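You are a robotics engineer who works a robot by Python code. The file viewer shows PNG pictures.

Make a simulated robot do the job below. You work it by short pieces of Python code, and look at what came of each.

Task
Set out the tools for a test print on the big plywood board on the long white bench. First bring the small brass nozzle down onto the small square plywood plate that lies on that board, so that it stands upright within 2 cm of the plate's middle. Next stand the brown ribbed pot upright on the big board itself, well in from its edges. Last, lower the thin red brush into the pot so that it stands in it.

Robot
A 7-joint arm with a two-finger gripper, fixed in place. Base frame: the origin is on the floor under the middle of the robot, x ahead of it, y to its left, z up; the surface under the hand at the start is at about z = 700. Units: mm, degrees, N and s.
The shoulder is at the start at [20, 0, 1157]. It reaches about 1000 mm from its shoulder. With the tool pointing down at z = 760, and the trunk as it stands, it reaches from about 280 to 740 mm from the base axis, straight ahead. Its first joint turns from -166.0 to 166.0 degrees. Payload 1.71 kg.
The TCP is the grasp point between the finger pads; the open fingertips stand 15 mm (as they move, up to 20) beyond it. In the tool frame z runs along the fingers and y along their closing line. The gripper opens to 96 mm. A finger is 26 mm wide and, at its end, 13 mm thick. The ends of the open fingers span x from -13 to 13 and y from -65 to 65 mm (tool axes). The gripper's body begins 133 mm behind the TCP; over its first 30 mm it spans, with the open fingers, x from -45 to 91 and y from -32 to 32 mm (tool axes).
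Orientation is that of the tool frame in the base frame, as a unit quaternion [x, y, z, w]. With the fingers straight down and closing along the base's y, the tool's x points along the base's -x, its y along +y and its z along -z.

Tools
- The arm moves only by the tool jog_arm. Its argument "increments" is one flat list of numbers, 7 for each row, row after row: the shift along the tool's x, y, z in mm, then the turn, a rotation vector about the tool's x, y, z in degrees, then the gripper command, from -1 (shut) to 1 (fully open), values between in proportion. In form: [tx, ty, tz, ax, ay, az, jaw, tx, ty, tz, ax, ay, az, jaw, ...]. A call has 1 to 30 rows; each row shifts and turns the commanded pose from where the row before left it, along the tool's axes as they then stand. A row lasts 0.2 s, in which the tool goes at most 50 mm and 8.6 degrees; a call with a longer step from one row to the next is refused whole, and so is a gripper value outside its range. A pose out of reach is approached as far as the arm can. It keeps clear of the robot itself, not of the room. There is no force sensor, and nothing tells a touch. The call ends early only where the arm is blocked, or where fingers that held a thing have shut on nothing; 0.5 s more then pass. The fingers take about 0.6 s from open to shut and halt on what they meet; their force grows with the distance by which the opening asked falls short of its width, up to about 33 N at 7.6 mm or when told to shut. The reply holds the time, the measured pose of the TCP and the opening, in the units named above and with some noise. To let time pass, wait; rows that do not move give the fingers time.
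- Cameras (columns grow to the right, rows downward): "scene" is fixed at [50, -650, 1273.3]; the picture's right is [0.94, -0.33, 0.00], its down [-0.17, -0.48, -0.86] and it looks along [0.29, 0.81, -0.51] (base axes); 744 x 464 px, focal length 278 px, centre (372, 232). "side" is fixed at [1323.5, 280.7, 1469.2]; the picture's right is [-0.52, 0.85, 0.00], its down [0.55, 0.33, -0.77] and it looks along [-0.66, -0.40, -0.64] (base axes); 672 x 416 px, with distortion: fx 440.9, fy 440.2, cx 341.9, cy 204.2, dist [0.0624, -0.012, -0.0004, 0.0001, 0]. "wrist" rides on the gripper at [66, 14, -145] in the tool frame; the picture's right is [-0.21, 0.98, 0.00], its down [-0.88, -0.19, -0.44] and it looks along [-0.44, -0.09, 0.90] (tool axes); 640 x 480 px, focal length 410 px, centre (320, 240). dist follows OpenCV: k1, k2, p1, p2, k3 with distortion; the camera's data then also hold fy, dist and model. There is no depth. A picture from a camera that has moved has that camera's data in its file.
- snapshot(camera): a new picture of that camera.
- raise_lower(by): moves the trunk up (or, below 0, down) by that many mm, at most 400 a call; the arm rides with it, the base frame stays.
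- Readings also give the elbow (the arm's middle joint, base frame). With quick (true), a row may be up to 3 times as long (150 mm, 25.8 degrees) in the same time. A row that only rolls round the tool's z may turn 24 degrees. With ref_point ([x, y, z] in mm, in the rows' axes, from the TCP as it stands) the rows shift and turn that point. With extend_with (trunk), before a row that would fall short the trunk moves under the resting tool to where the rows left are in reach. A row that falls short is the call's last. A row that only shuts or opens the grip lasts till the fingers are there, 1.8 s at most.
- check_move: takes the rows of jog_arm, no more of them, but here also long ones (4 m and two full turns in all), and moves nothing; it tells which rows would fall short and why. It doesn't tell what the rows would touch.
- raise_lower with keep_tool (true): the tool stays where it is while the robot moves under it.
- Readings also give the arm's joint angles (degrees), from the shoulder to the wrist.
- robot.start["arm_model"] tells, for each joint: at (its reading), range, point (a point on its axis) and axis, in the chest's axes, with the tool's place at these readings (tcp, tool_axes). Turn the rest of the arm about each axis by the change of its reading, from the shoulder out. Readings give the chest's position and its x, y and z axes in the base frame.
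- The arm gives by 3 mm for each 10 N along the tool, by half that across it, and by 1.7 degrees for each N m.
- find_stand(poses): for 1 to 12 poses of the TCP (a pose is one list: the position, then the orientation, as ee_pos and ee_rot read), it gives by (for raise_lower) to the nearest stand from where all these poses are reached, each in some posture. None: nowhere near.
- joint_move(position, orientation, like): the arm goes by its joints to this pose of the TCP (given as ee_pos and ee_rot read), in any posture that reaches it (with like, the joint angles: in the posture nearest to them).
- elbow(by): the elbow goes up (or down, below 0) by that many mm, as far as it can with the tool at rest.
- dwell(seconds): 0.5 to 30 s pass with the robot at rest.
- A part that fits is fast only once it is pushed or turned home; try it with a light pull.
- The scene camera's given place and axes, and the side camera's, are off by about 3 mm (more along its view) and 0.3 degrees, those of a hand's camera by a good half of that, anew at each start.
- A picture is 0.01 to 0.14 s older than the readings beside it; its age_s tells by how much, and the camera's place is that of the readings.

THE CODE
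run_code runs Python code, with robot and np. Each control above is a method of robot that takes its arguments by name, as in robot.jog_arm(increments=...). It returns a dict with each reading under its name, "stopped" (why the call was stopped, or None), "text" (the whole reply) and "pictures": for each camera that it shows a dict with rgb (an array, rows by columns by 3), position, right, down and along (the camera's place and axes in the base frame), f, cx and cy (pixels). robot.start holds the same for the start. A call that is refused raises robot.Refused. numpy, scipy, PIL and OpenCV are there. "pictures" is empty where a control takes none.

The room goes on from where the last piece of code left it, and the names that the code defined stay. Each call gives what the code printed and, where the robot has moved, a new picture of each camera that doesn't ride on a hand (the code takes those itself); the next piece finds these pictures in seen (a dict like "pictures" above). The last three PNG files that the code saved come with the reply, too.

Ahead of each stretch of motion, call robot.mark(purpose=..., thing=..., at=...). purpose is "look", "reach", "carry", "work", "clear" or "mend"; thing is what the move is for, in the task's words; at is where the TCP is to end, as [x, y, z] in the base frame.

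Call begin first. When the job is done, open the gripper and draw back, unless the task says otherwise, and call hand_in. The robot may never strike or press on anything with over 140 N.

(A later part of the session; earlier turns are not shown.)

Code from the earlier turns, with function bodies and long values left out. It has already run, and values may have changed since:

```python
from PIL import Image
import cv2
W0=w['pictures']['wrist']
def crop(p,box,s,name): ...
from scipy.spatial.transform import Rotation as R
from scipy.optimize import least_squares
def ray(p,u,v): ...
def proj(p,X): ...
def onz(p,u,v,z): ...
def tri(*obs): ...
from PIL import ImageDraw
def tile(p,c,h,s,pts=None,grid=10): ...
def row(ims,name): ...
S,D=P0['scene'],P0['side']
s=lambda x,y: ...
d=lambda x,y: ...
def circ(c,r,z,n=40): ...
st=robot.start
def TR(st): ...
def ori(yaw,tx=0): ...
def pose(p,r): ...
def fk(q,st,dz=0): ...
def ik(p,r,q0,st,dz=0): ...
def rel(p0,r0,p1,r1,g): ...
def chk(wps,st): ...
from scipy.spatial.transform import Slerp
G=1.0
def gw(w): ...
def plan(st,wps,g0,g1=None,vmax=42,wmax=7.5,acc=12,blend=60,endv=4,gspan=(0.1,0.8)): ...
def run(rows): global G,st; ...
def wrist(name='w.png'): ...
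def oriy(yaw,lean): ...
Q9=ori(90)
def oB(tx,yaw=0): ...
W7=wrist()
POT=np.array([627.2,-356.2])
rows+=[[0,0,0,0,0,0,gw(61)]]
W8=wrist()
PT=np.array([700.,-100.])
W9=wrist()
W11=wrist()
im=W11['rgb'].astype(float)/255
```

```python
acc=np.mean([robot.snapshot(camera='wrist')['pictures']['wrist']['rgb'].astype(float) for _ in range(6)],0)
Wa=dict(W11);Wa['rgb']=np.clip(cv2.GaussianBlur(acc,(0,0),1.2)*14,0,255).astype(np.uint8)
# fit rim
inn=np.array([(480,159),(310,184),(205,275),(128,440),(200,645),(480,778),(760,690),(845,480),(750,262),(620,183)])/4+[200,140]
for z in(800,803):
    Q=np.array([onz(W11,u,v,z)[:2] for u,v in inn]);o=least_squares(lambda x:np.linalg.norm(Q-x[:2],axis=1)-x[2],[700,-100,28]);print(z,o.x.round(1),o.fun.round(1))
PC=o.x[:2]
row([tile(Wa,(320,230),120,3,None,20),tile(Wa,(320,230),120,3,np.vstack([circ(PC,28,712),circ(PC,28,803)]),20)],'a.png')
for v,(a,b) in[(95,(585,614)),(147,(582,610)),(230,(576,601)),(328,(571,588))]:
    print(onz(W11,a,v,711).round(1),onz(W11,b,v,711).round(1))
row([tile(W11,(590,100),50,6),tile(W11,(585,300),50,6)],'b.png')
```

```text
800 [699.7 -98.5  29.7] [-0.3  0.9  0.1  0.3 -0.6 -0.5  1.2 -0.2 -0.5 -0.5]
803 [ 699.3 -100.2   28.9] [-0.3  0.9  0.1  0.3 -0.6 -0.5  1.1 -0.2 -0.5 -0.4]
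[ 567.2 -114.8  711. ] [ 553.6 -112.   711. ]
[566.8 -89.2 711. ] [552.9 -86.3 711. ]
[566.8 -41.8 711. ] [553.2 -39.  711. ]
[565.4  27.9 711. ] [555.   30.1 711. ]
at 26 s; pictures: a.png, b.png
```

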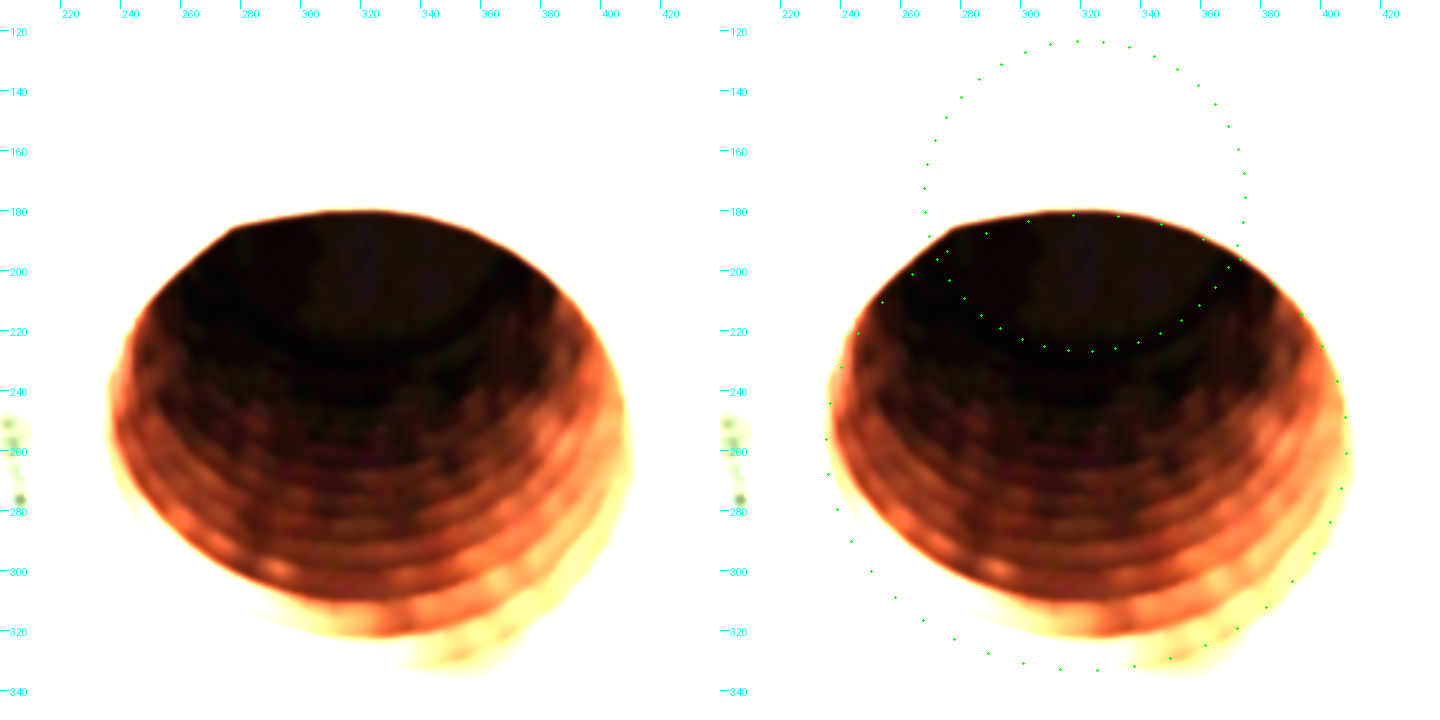

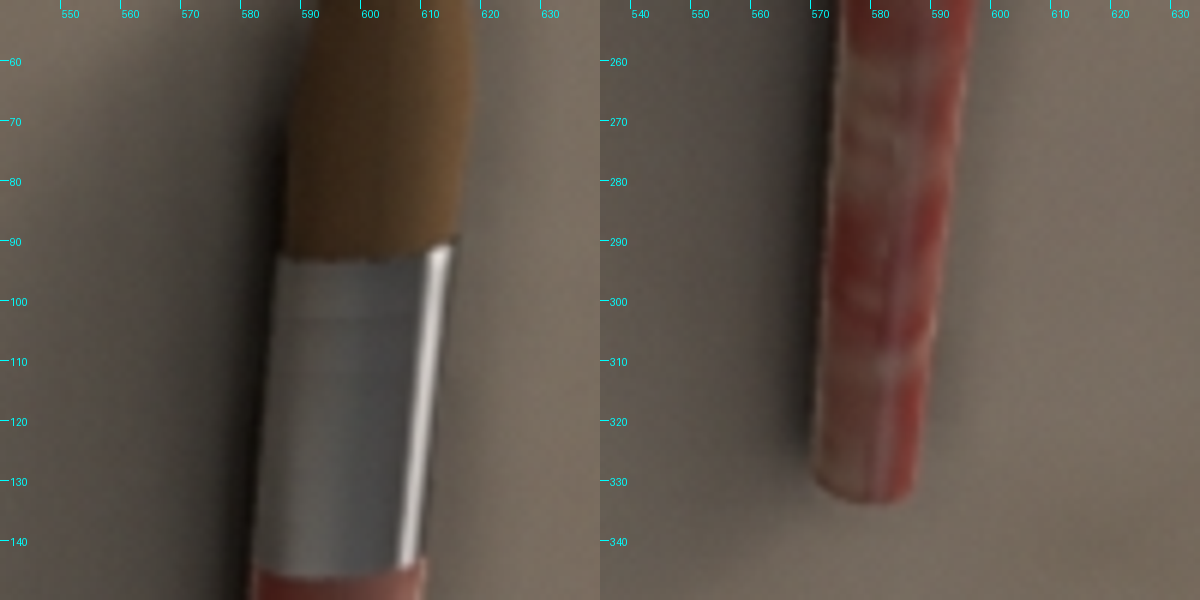

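```python
B=np.array([560.5,-95.])
robot.mark(purpose='reach',thing='thin red brush',at=[560,-95,727])
run(plan(st,[([699.5,-99,862],Q9),([B[0]+4,B[1],850],Q9),([*B,755],Q9)],G,gw(40),blend=42,vmax=38,gspan=(0.42,0.9)))
W12=wrist()
pts=np.array([[560.5,y,711.5] for y in np.linspace(-146.3,31,10)])
row([tile(W12,(340,240),200,2,pts,20)],'a.png')
```

```text
13 rows None [561.6, -95.6, 755.4] [-0.707, 0.707, 0.002, 0.001] 40.6 [17.0, 61.5, 9.1, 96.7, -19.8, 22.6, -84.4] [19.6, 0.1, 1158.6]
at 29 s; pictures: scene, side, w.png, a.png
```

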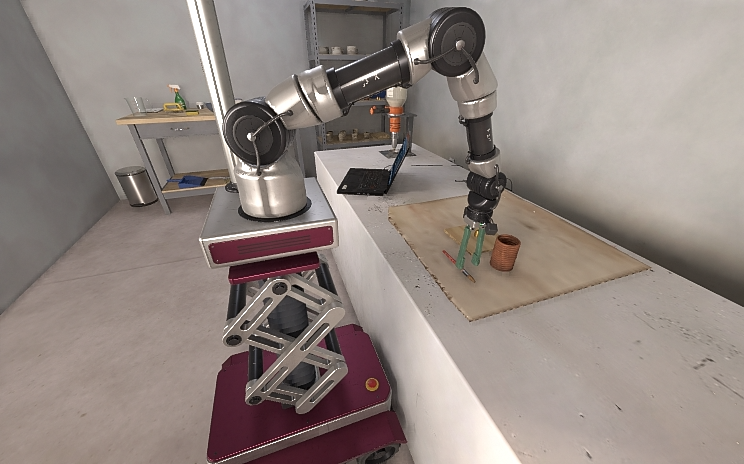

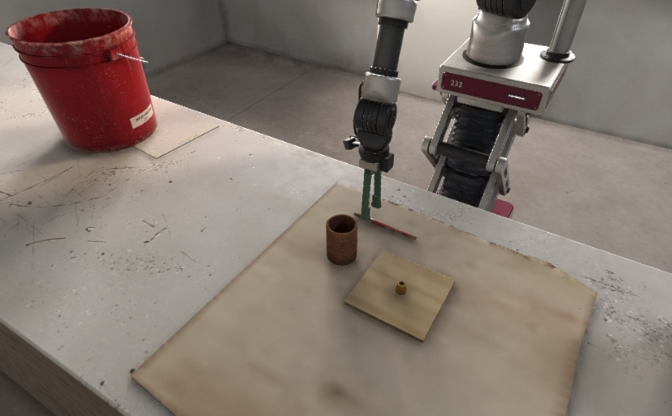

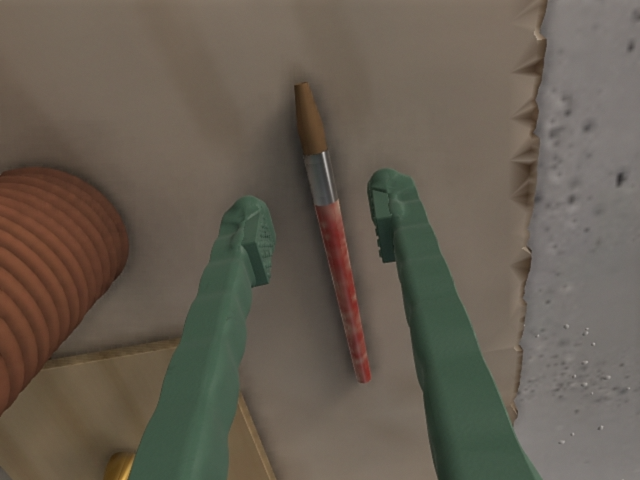

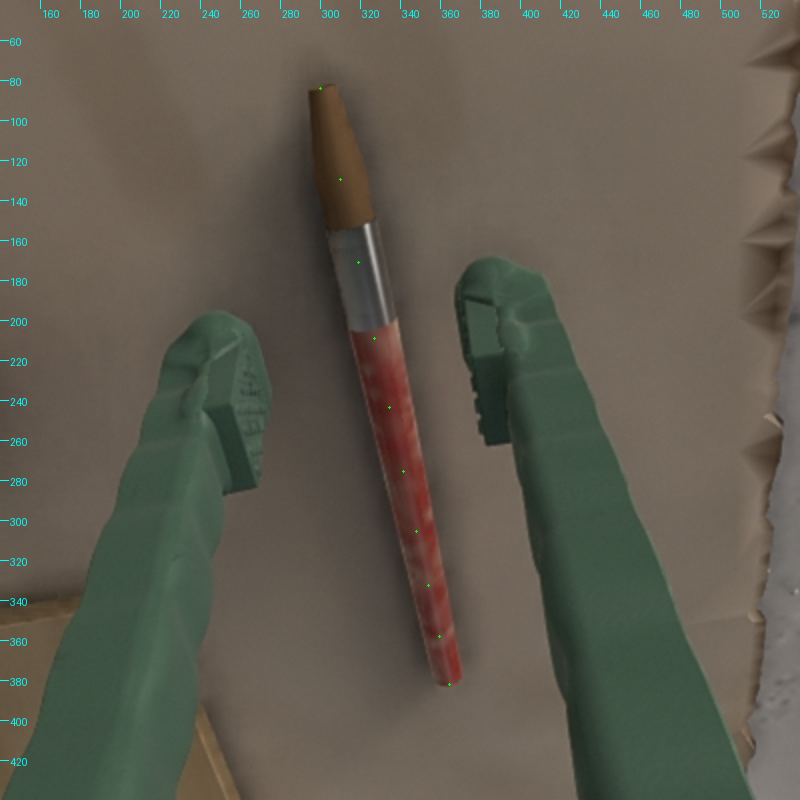

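```python
print(tri((W12,301,84),(W11,608,22)),tri((W12,364.5,380),(W11,579,331)))
rows=plan(st,[([*B,726.6],Q9)],G,vmax=12,acc=8,endv=2)
rows+=[[0,0,0,0,0,0,-1.0]]
run(rows);stB=st
W13=wrist()
row([tile(W13,(330,230),100,4,pts,20)],'a.png')
```

```text
(array([ 560.2, -145.7,  712.1]), [0.7, 0.7]) (array([560.5,  30.8, 710.7]), [0.6, 0.6])
6 rows None [563.1, -95.9, 734.2] [-0.707, 0.707, -0.004, 0.002] 0.0 [15.8, 64.0, 7.8, 95.7, -20.3, 20.4, -83.3] [19.5, 1.1, 1157.3]
at 31 s; pictures: scene, side, w.png, a.png
```

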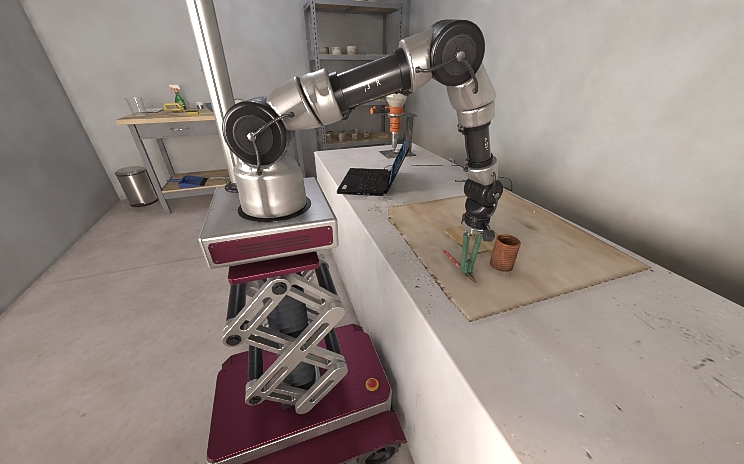

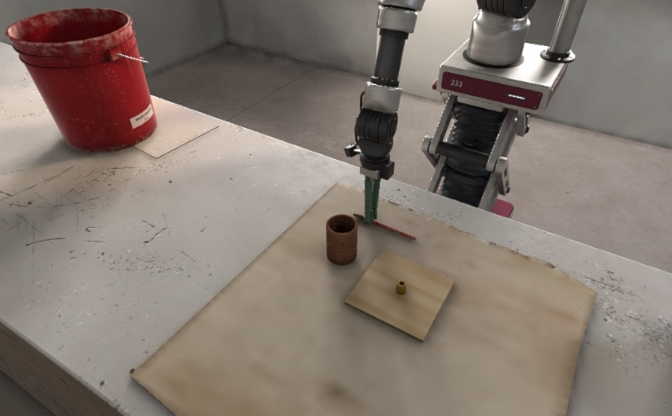

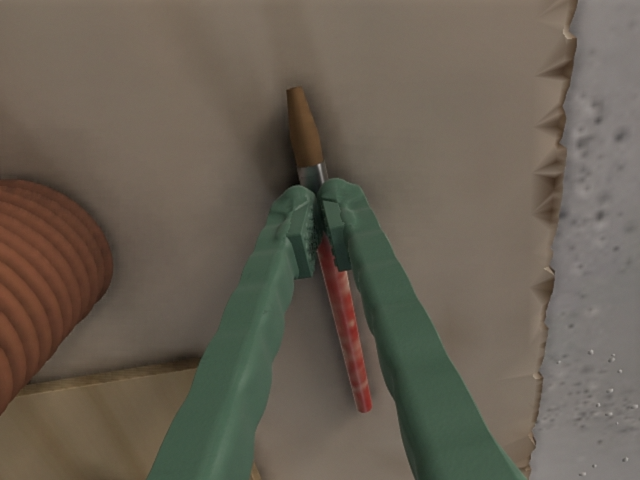

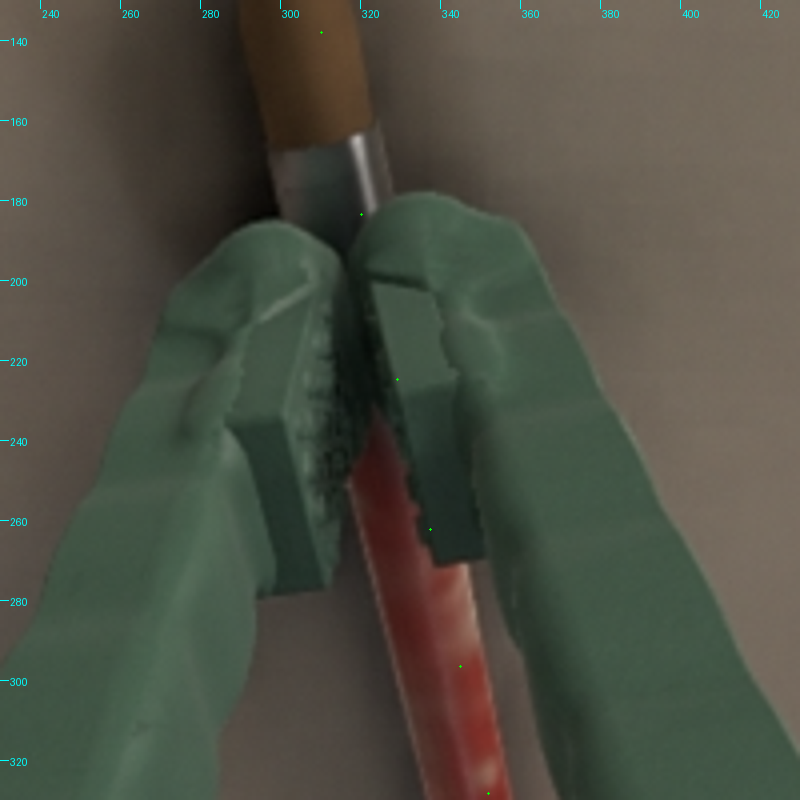

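```python
def rect(pic,stt,x,yr=(-75,75),zr=(-40,30),s=8):
    p,r=TR(stt)
    Y,Z=np.meshgrid(np.arange(yr[0],yr[1],1/s),np.arange(zr[0],zr[1],1/s))
    uv=proj(pic,p+r.apply(np.stack([0*Y.ravel()+x,Y.ravel(),Z.ravel()],1)))-0.5
    im=Image.fromarray(cv2.remap(pic['rgb'],uv[:,0].reshape(Y.shape).astype('f4'),uv[:,1].reshape(Y.shape).astype('f4'),cv2.INTER_CUBIC))
    dr=ImageDraw.Draw(im)
    for y in range(yr[0]+5,yr[1],5):
        for z in range(zr[0],zr[1],5):dr.point(((y-yr[0])*s,(z-zr[0])*s),fill='yellow')
        if y%10==0:dr.text(((y-yr[0])*s,0),str(y),fill='cyan')
    for z in range(zr[0],zr[1],10):dr.text((0,(z-zr[0])*s-5),str(z),fill='cyan')
    return im
def col(ims,name):
    o=Image.new('RGB',(max(i.width for i in ims),sum(i.height for i in ims)));y=0
    for i in ims:o.paste(i,(0,y));y+=i.height
    o.save(name)
col([rect(S,robot.start,11),rect(W0,robot.start,11)],'a.png')
S2,D2=seen['scene'],seen['side']
p,r=TR(st);tp=p+r.apply([[x,0,z] for x in(-13,13) for z in(0,20)])
row([tile(S2,(466,268),20,16,tp),tile(D2,(371,214),20,16,tp)],'b.png')
print(onz(W13,295,89,712),onz(W13,364.5,409,710.7))
```

```text
[ 562.14883625 -146.23338919  712.        ] [563.58410611  30.97529841 710.7       ]
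at 31 s; pictures: a.png, b.png
```

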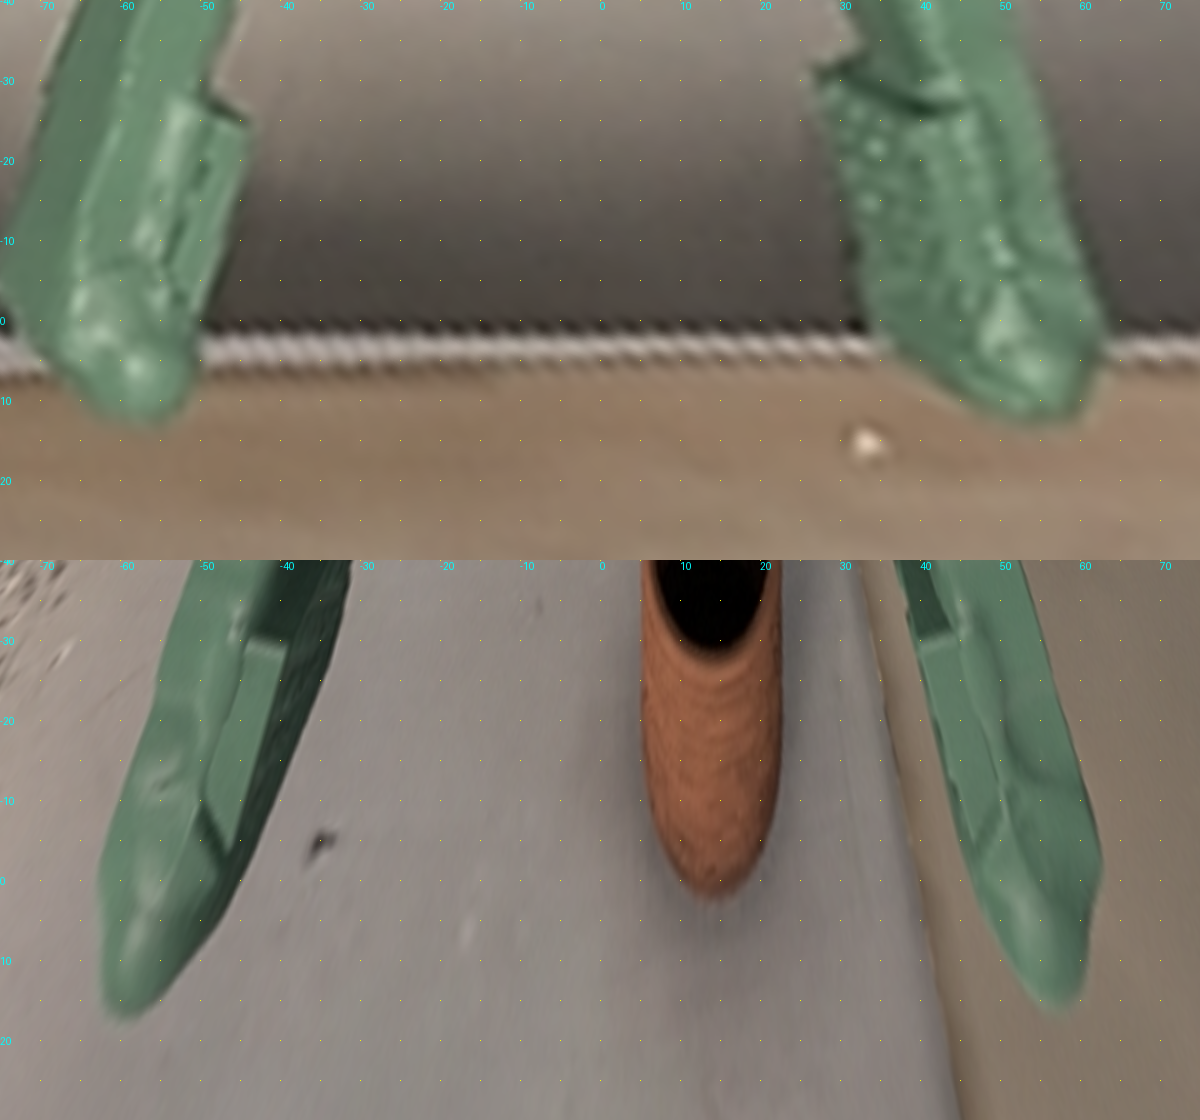

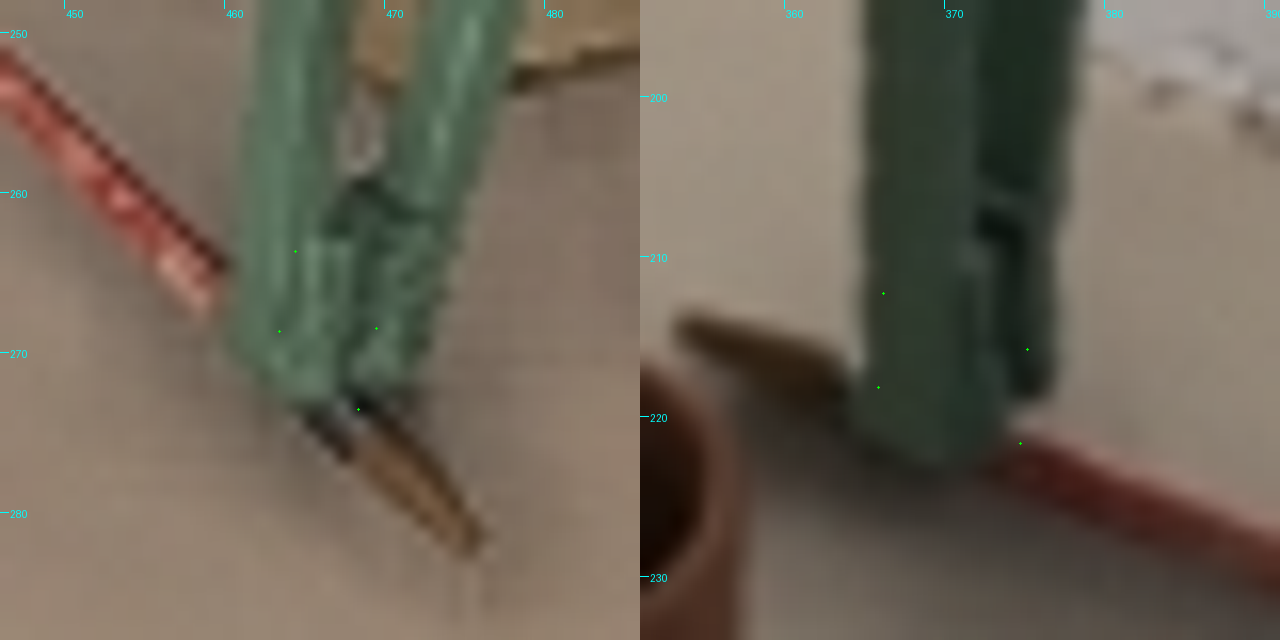

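```python
robot.mark(purpose='mend',thing='thin red brush',at=[562,-95,724])
run([[0,0,0,0,0,0,gw(26)]])
W14=wrist()
print(onz(W14,295,89,712))
row([tile(W14,(330,250),200,2,pts,20)],'a.png')
```

```text
1 rows None [561.1, -95.6, 727.5] [-0.706, 0.708, -0.003, 0.001] 25.9 [15.7, 64.7, 7.6, 95.7, -20.4, 19.7, -83.2] [19.8, 1.1, 1157.1]
[ 559.78022538 -146.86053602  712.        ]
at 31 s; pictures: scene, side, w.png, a.png
```

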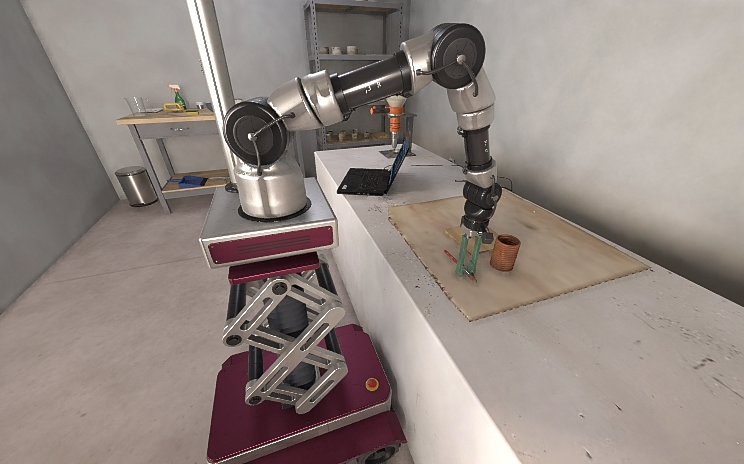

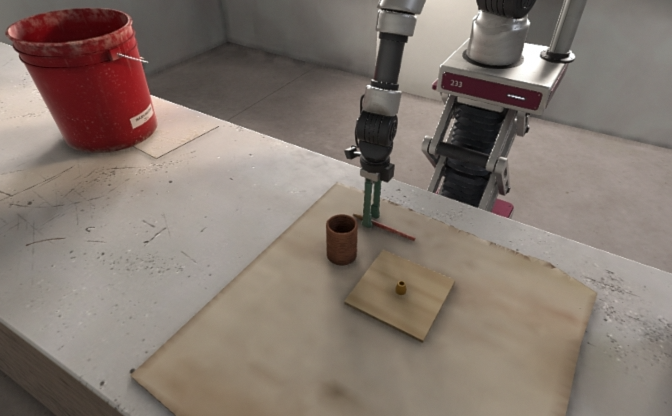

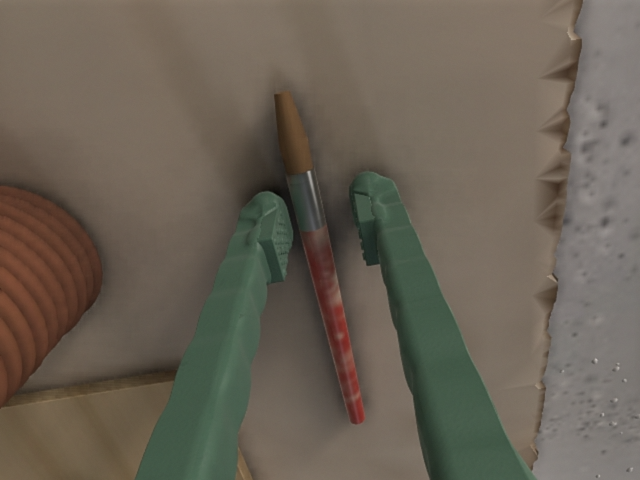

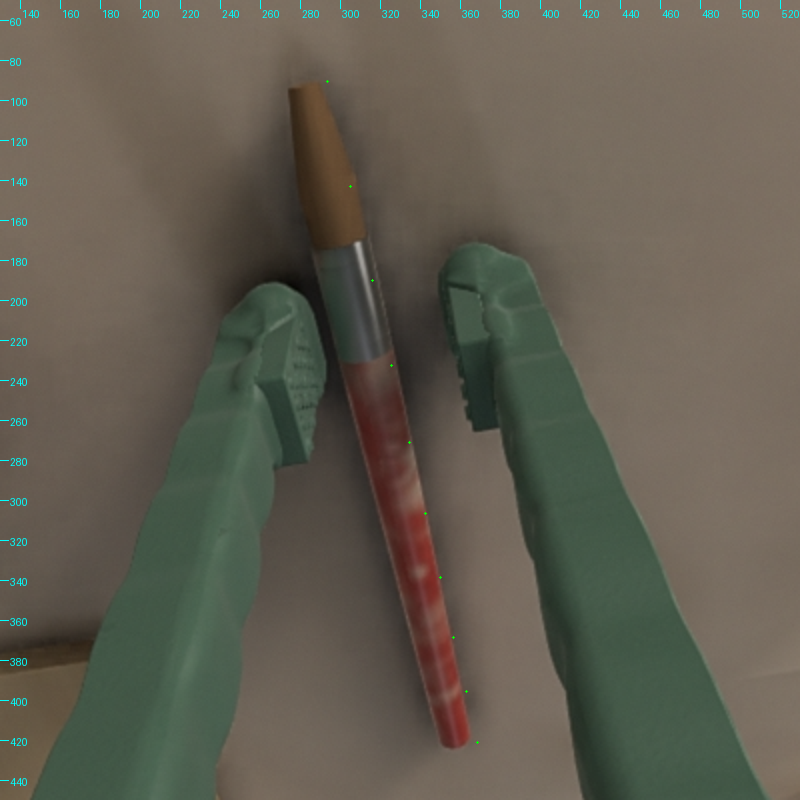

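```python
W15=wrist()
print(np.abs(W15['rgb'].astype(int)-W14['rgb']).max())
a,b=onz(W15,282,93,712),onz(W15,357.5,420,710.7);print(a,b)
xb=np.interp(-95.5,[a[1],b[1]],[a[0],b[0]]);dx=xb-st['ee_pos'][0];print(xb,dx)
if np.abs(cv2.blur(W15['rgb'],(5,5)).astype(int)-cv2.blur(W14['rgb'],(5,5))).max()<15:
    run([[0,-dx*.85,1,0,0,0,G],[0,-dx*.15,2.7,0,0,0,G]])
    W16=wrist()
    row([tile(W16,(330,230),100,4,None,20)],'a.png')
```

```text
8
[ 564.80068451 -146.50279572  712.        ] [566.66642497  29.663116   710.7       ]
565.340845652041 4.240845652041003
2 rows None [563.4, -95.7, 725.2] [-0.706, 0.708, -0.003, -0.001] 25.9 [15.7, 65.2, 7.7, 94.6, -20.4, 20.4, -83.3] [19.7, 1.1, 1157.2]
at 32 s; pictures: scene, side, w.png, a.png
```

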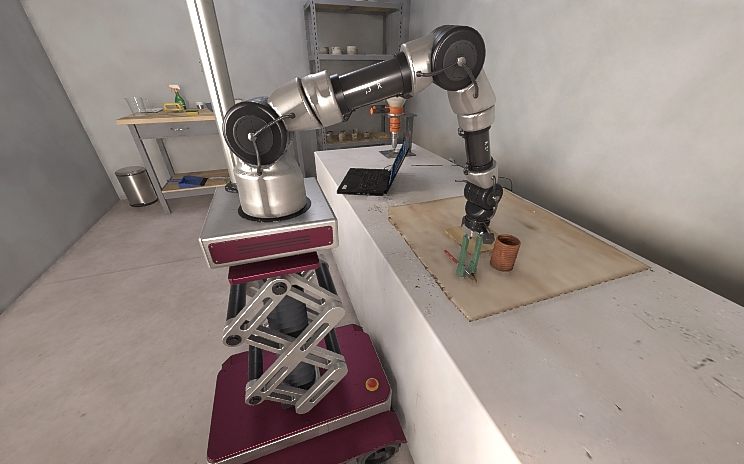

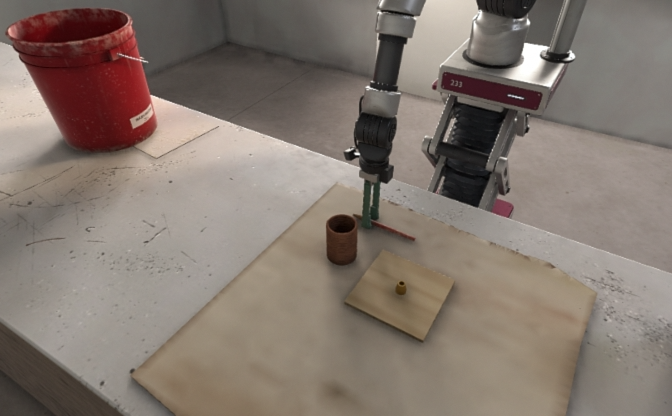

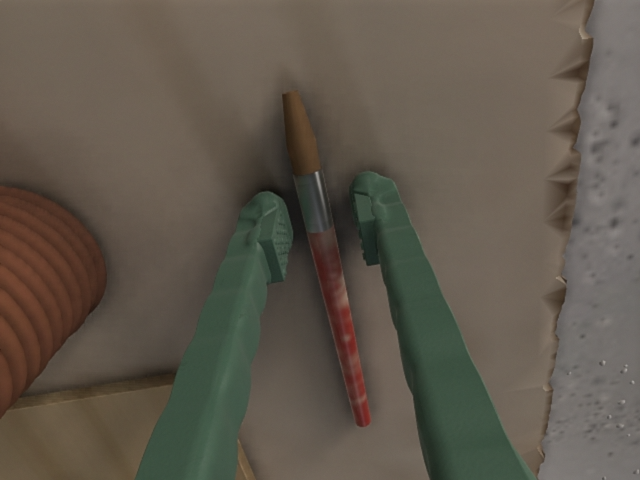

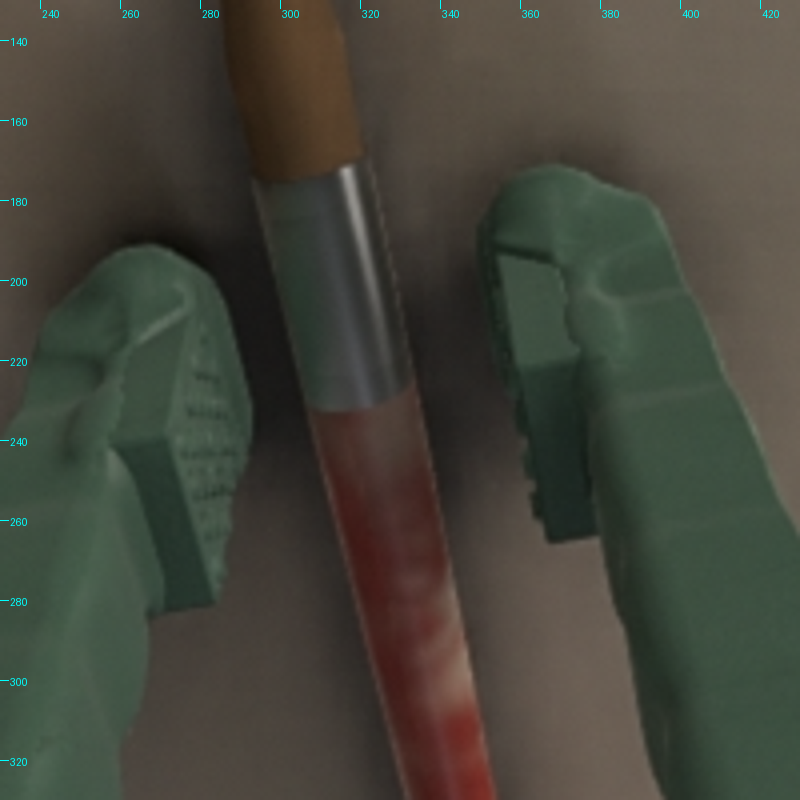

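```python
run([[0,0,0,0,0,0,gw(15)],[0,0,0,0,0,0,gw(7)]])
W17=wrist()
row([tile(W17,(330,230),100,4,None,20)],'a.png')
```

```text
2 rows None [563.6, -96.4, 724.1] [-0.706, 0.708, -0.003, -0.001] 12.1 [15.5, 65.2, 7.6, 94.5, -20.4, 20.4, -83.1] [19.8, 1.0, 1157.2]
at 33 s; pictures: scene, side, w.png, a.png
```

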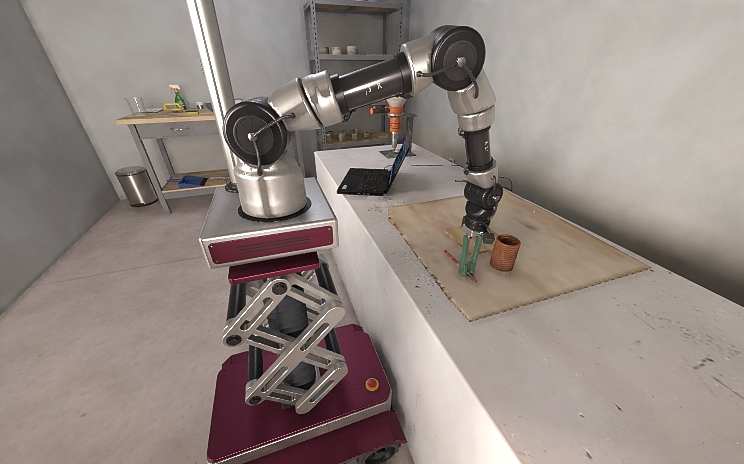

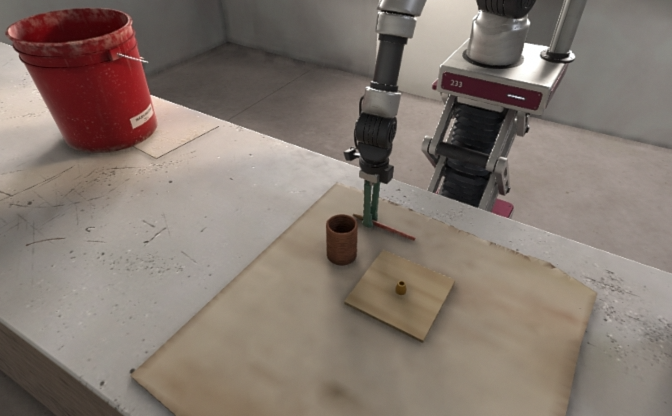

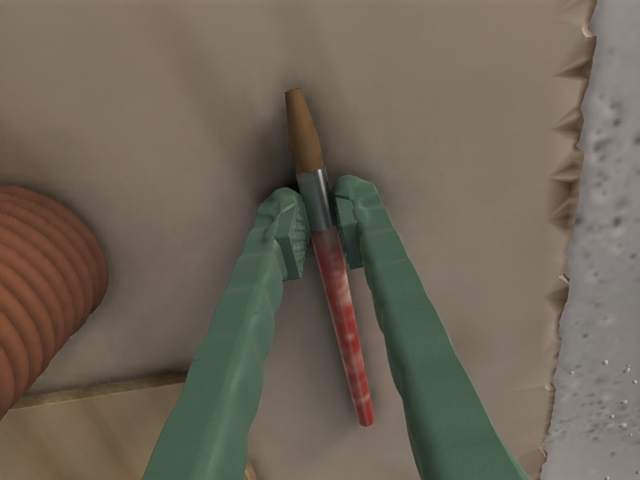

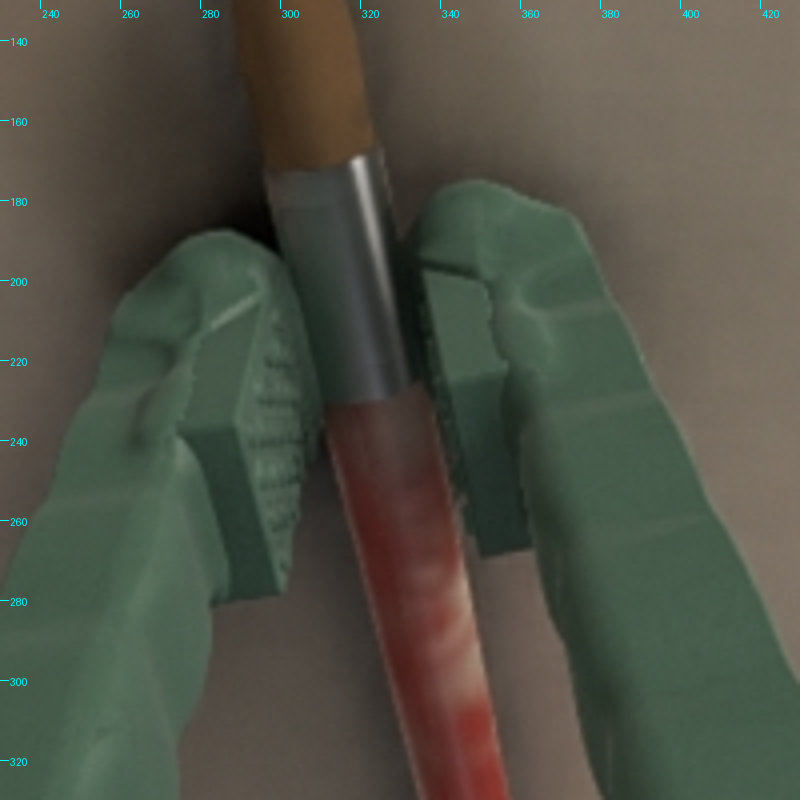

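```python
stB=st
robot.mark(purpose='carry',thing='thin red brush',at=[705,-117,836])
run(plan(st,[([563.6,-96.4,758],Q9)],G,vmax=14,acc=6,endv=5))
W18=wrist()
row([tile(W17,(330,250),190,2,None,20),tile(W18,(330,250),190,2,None,20)],'a.png')
```

```text
5 rows None [564.3, -96.9, 755.4] [0.708, -0.706, 0.0, -0.001] 12.1 [16.1, 61.1, 8.2, 96.6, -18.2, 22.6, -85.6] [19.3, -0.3, 1156.8]
at 35 s; pictures: scene, side, w.png, a.png
```

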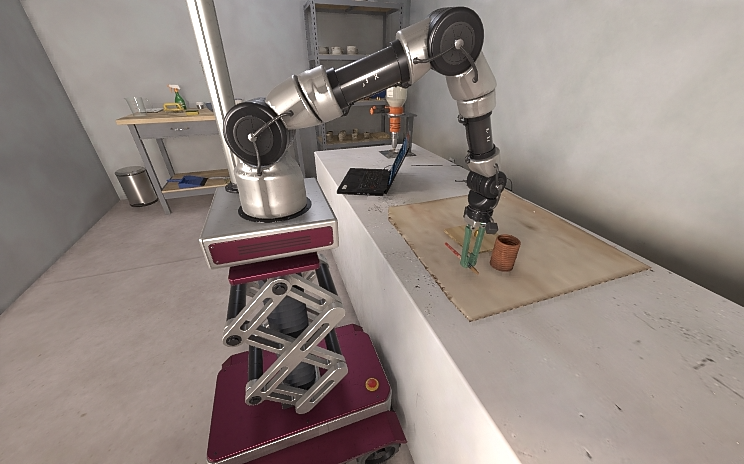

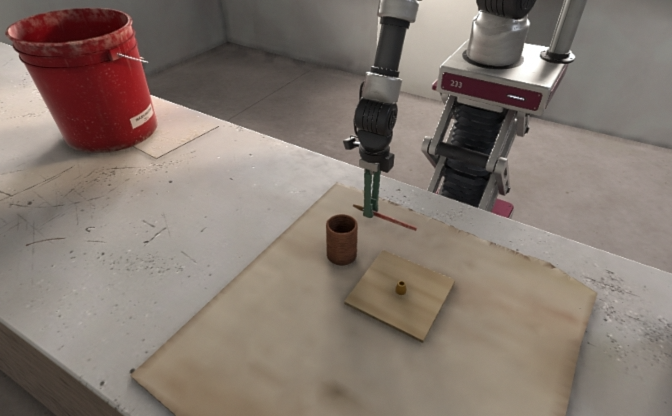

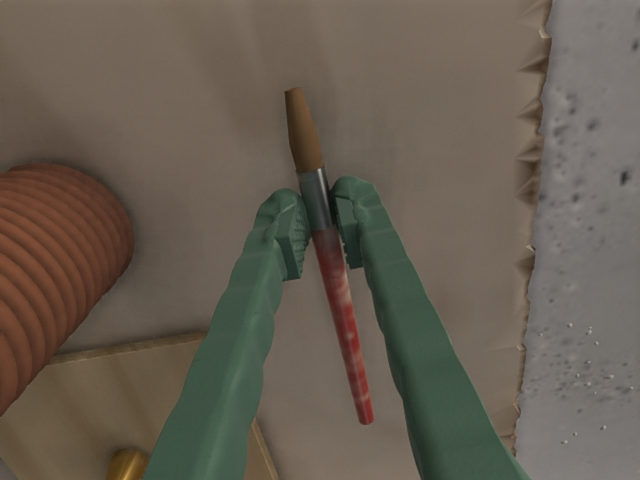

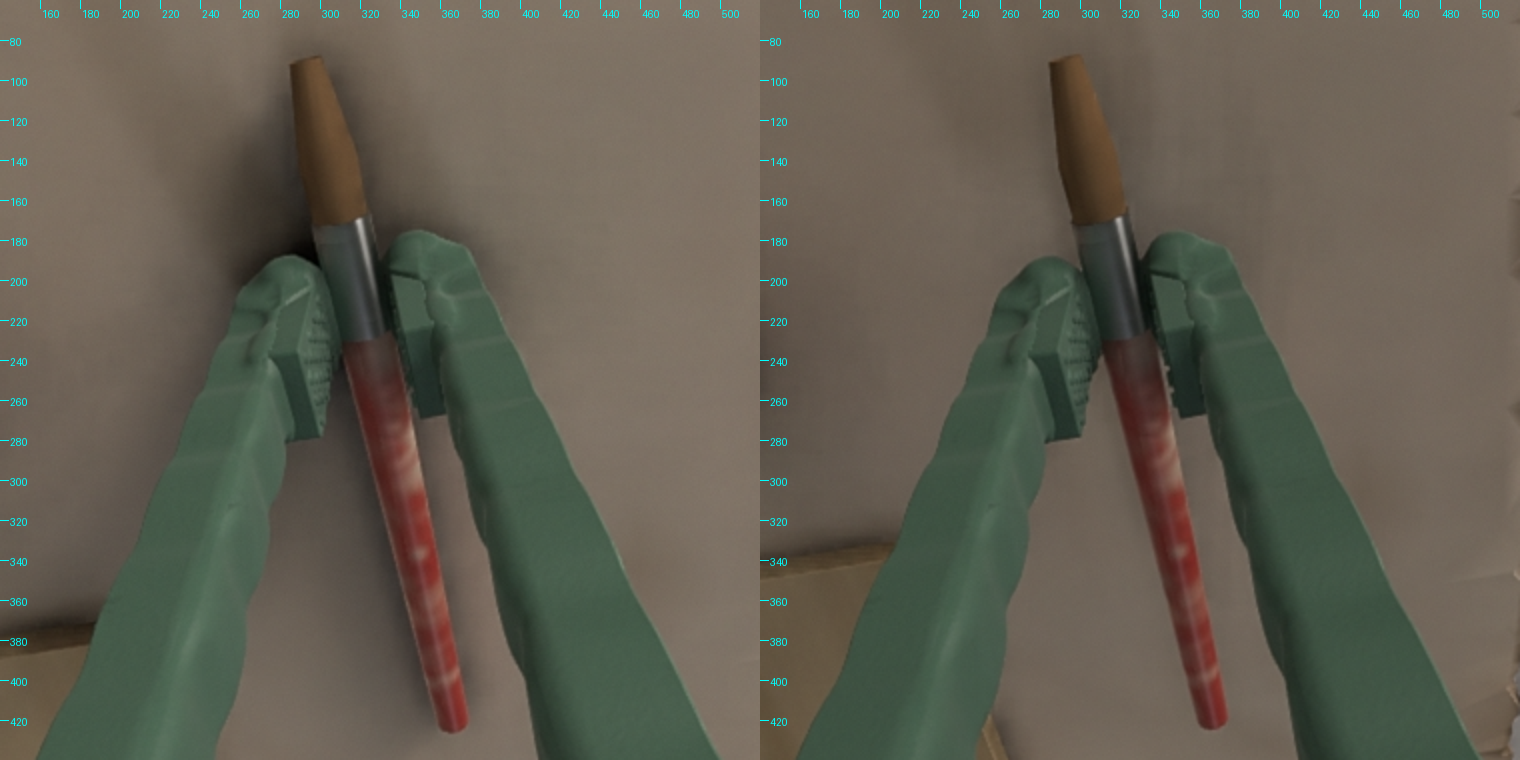

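```python
p,r=TR(stB)
E=r.inv().apply(onz(W17,366,423,710.7)-p)+[-0.8,0,1];Tp=r.inv().apply(onz(W17,293,90.5,712)-p);print(E,Tp)
QI=oB(-68,20)
PC=np.array([699.5,-100.])
Pin=np.array([*PC,822])-QI.apply(E);print(Pin)
mid=Slerp([0,1],R.concatenate([Q9,QI]))
rows=plan(st,[([590,-110,925],mid(0.5)),(Pin,QI)],G,vmax=32,wmax=6,acc=9,blend=70)
p,r=TR(st);q=np.array(st['joint angles'])
for w_ in rows:
    p=p+r.apply(w_[:3]);r=r*R.from_rotvec(np.radians(w_[3:6]));q,e=ik(p,r,q,st);print(p.round(),(p+r.apply(E)).round(),q)
print(robot.check_move(increments=[x for w_ in rows for x in w_])['text'])
```

```text
[-128.79732772   -0.73008302   13.67867401] [49.25860091  0.2130643  12.37813358]
[ 710.97812619 -133.67051248  946.54292424]
[565. -97. 760.] [565.  31. 745.] [ 15.   63.    7.7  92.5 -18.2  25.4 -85.4]
[567. -98. 773.] [566.  29. 752.] [ 12.3  61.2   5.4  93.6 -19.   25.1 -83.7]
[ 570. -100.  794.] [567.  26. 763.] [  7.9  58.6   1.5  95.2 -20.4  25.1 -80.9]
[ 574. -102.  822.] [568.  20. 779.] [  1.8  55.6  -4.   97.  -22.7  25.5 -77.2]
[ 579. -104.  851.] [571.  13. 796.] [ -4.3  53.2  -9.5  98.3 -25.3  26.4 -73.6]
[ 584. -107.  878.] [574.   4. 812.] [-10.2  51.6 -14.8  99.2 -28.3  27.7 -70.3]
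[ 592. -109.  900.] [581.  -6. 823.] [-15.6  51.4 -19.8  99.  -31.3  29.2 -67.1]
[ 604. -112.  917.] [591. -17. 830.] [-20.2  52.5 -24.3  97.8 -34.2  30.7 -64.3]
[ 619. -116.  928.] [606. -30. 832.] [-24.   54.9 -28.3  95.6 -36.9  32.2 -61.8]
[ 638. -119.  934.] [625. -44. 829.] [-26.8  58.5 -31.7  92.4 -39.3  33.8 -59.5]
[ 658. -123.  937.] [645. -59. 826.] [-28.9  62.6 -34.8  88.6 -41.5  35.6 -57.6]
[ 677. -127.  940.] [664. -73. 824.] [-30.2  66.4 -37.3  85.  -43.3  37.3 -56.1]
[ 691. -130.  943.] [679. -84. 822.] [-30.8  69.5 -39.2  81.9 -44.6  38.8 -55.1]
[ 702. -132.  945.] [690. -93. 822.] [-31.1  71.8 -40.5  79.6 -45.6  39.9 -54.5]
[ 708. -133.  946.] [697. -98. 822.] [-31.2  73.2 -41.3  78.1 -46.1  40.7 -54.1]
[ 711. -134.  947.] [ 699. -100.  822.] [-31.3  73.7 -41.6  77.5 -46.3  41.  -54. ]
every row is in reach
at 35 s; pictures: scene, side
```

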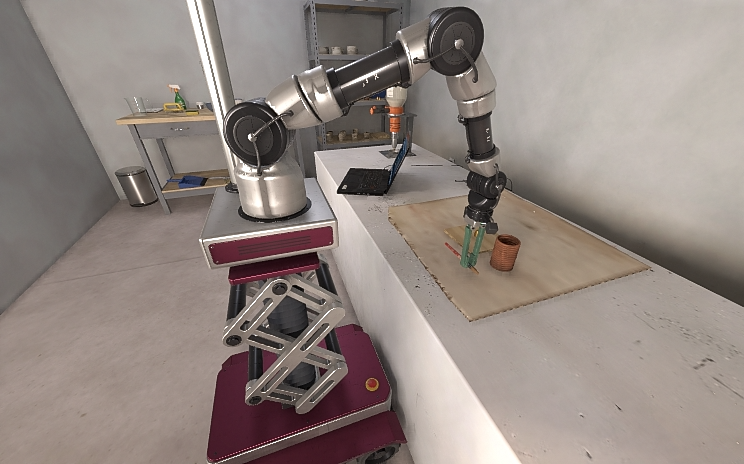

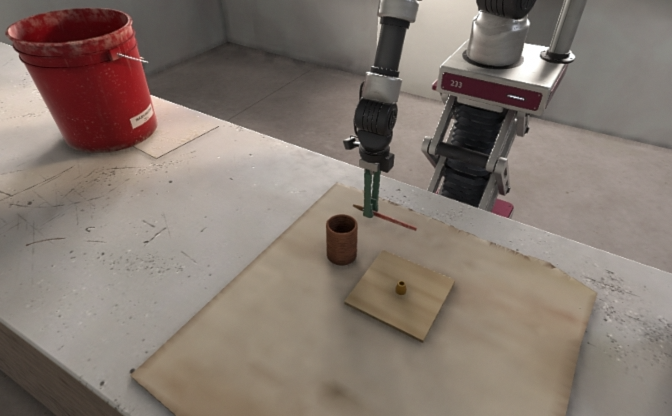

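```python
Pin=np.array([*PC,826])-QI.apply(E)
run(plan(st,[([590,-110,932],mid(0.5)),(Pin,QI)],G,vmax=32,wmax=6,acc=9,blend=70))
W19=wrist()
S3=robot.snapshot(camera='scene')['pictures']['scene'];D3=robot.snapshot(camera='side')['pictures']['side']
p,r=TR(st)
pp=np.vstack([p+r.apply([E,Tp]),circ(PC,29,803.5)])
print(pp[:2])
c=np.array([*PC,860])
row([tile(S3,proj(S3,c)[0],45,6,pp),tile(D3,proj(D3,c)[0],54,5,pp),tile(W19,(370,400),90,3,pp,20)],'a.png')
```

```text
16 rows None [711.7, -131.9, 950.5] [0.68, -0.477, 0.457, 0.32] 11.7 [-33.7, 71.0, -43.1, 83.0, -47.9, 38.9, -51.4] [19.3, -0.4, 1157.2]
[[ 700.18605102  -97.72486621  826.09791006]
 [ 721.72799991 -160.27074402  991.41715352]]
at 38 s; pictures: scene, side, w.png, a.png
```

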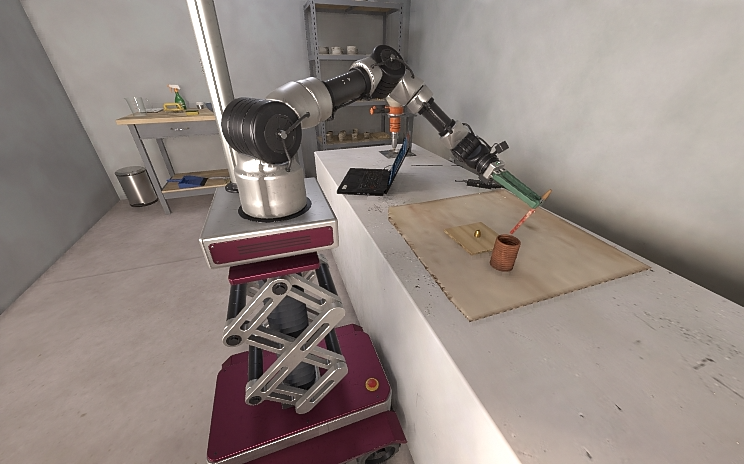

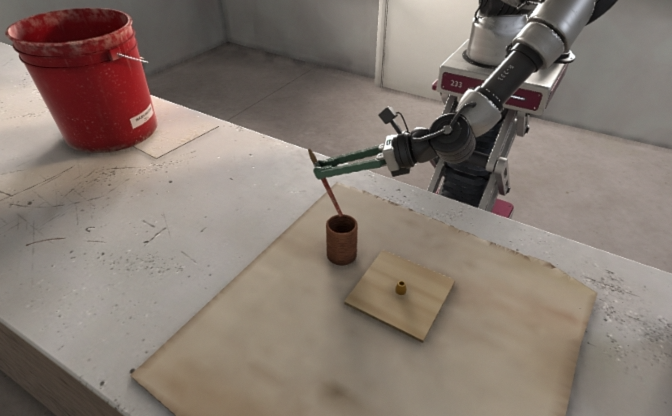

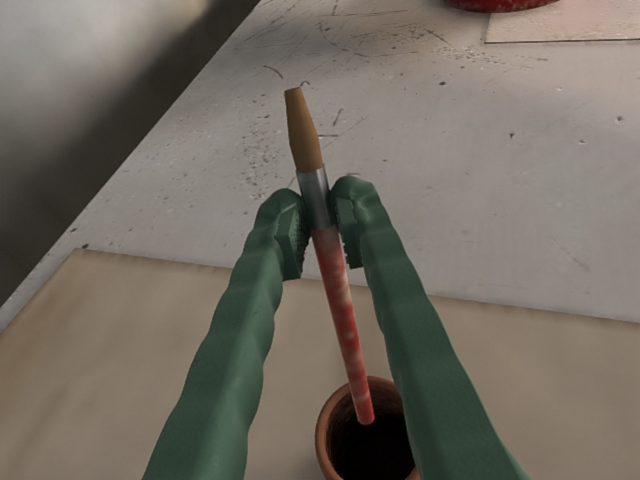

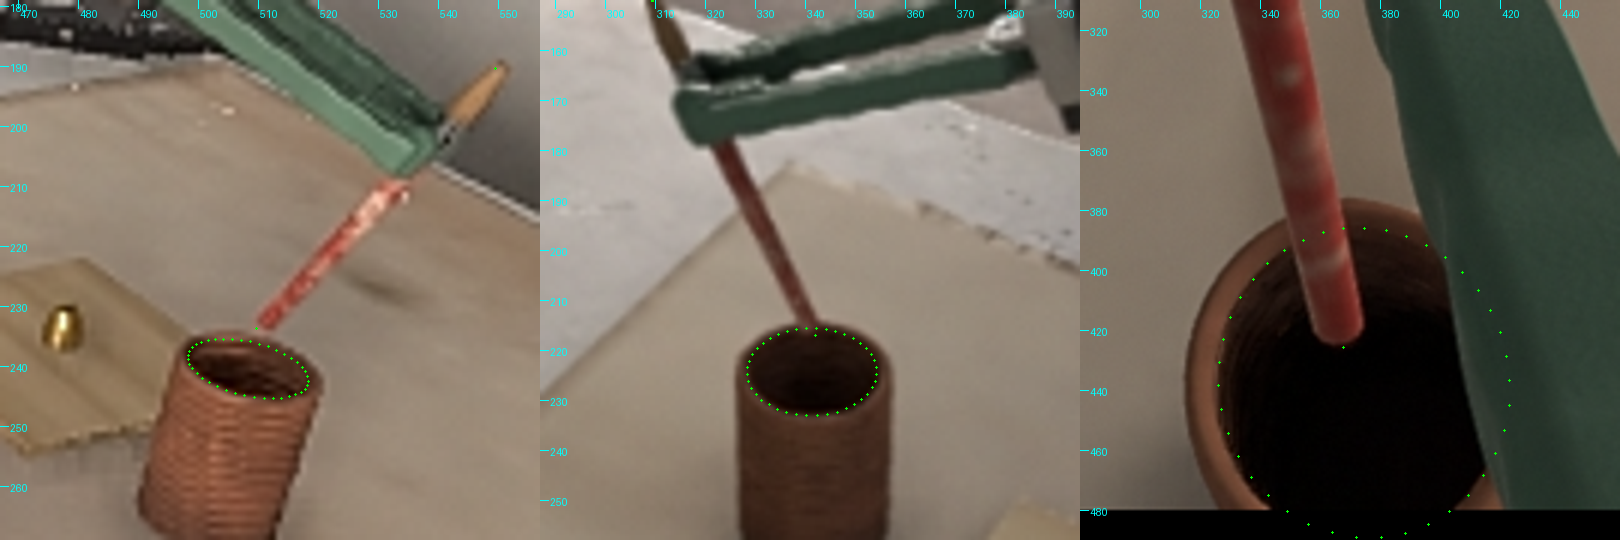

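```python
u=np.array([-0.342,0.94])
Pf=np.array([*(PC+17*u),713.5])-QI.apply(E)
robot.mark(purpose='carry',thing='thin red brush',at=Pf.round().tolist())
run(plan(st,[(Pf,QI)],G,vmax=20,acc=7,endv=1.5));print(Pf)
W20=wrist()
S3=robot.snapshot(camera='scene')['pictures']['scene'];D3=robot.snapshot(camera='side')['pictures']['side']
p,r=TR(st)
pp=np.vstack([p+r.apply([E,Tp]),circ(PC,29,803.5)])
print(pp[:2])
c=np.array([*PC,790])
row([tile(S3,proj(S3,c)[0],45,6,pp),tile(D3,proj(D3,c)[0],54,5,pp),tile(W20,(340,300),90,3,pp,20)],'a.png')
```

```text
10 rows None [704.9, -117.7, 838.9] [0.68, -0.475, 0.459, 0.318] 11.7 [-33.1, 83.6, -40.6, 75.8, -46.1, 39.9, -44.1] [19.4, -0.5, 1157.2]
[ 705.16412619 -117.69051248  838.04292424]
[[ 693.60395167  -83.71766802  714.42513838]
 [ 714.95594403 -145.97066573  879.87951682]]
at 41 s; pictures: scene, side, w.png, a.png
```

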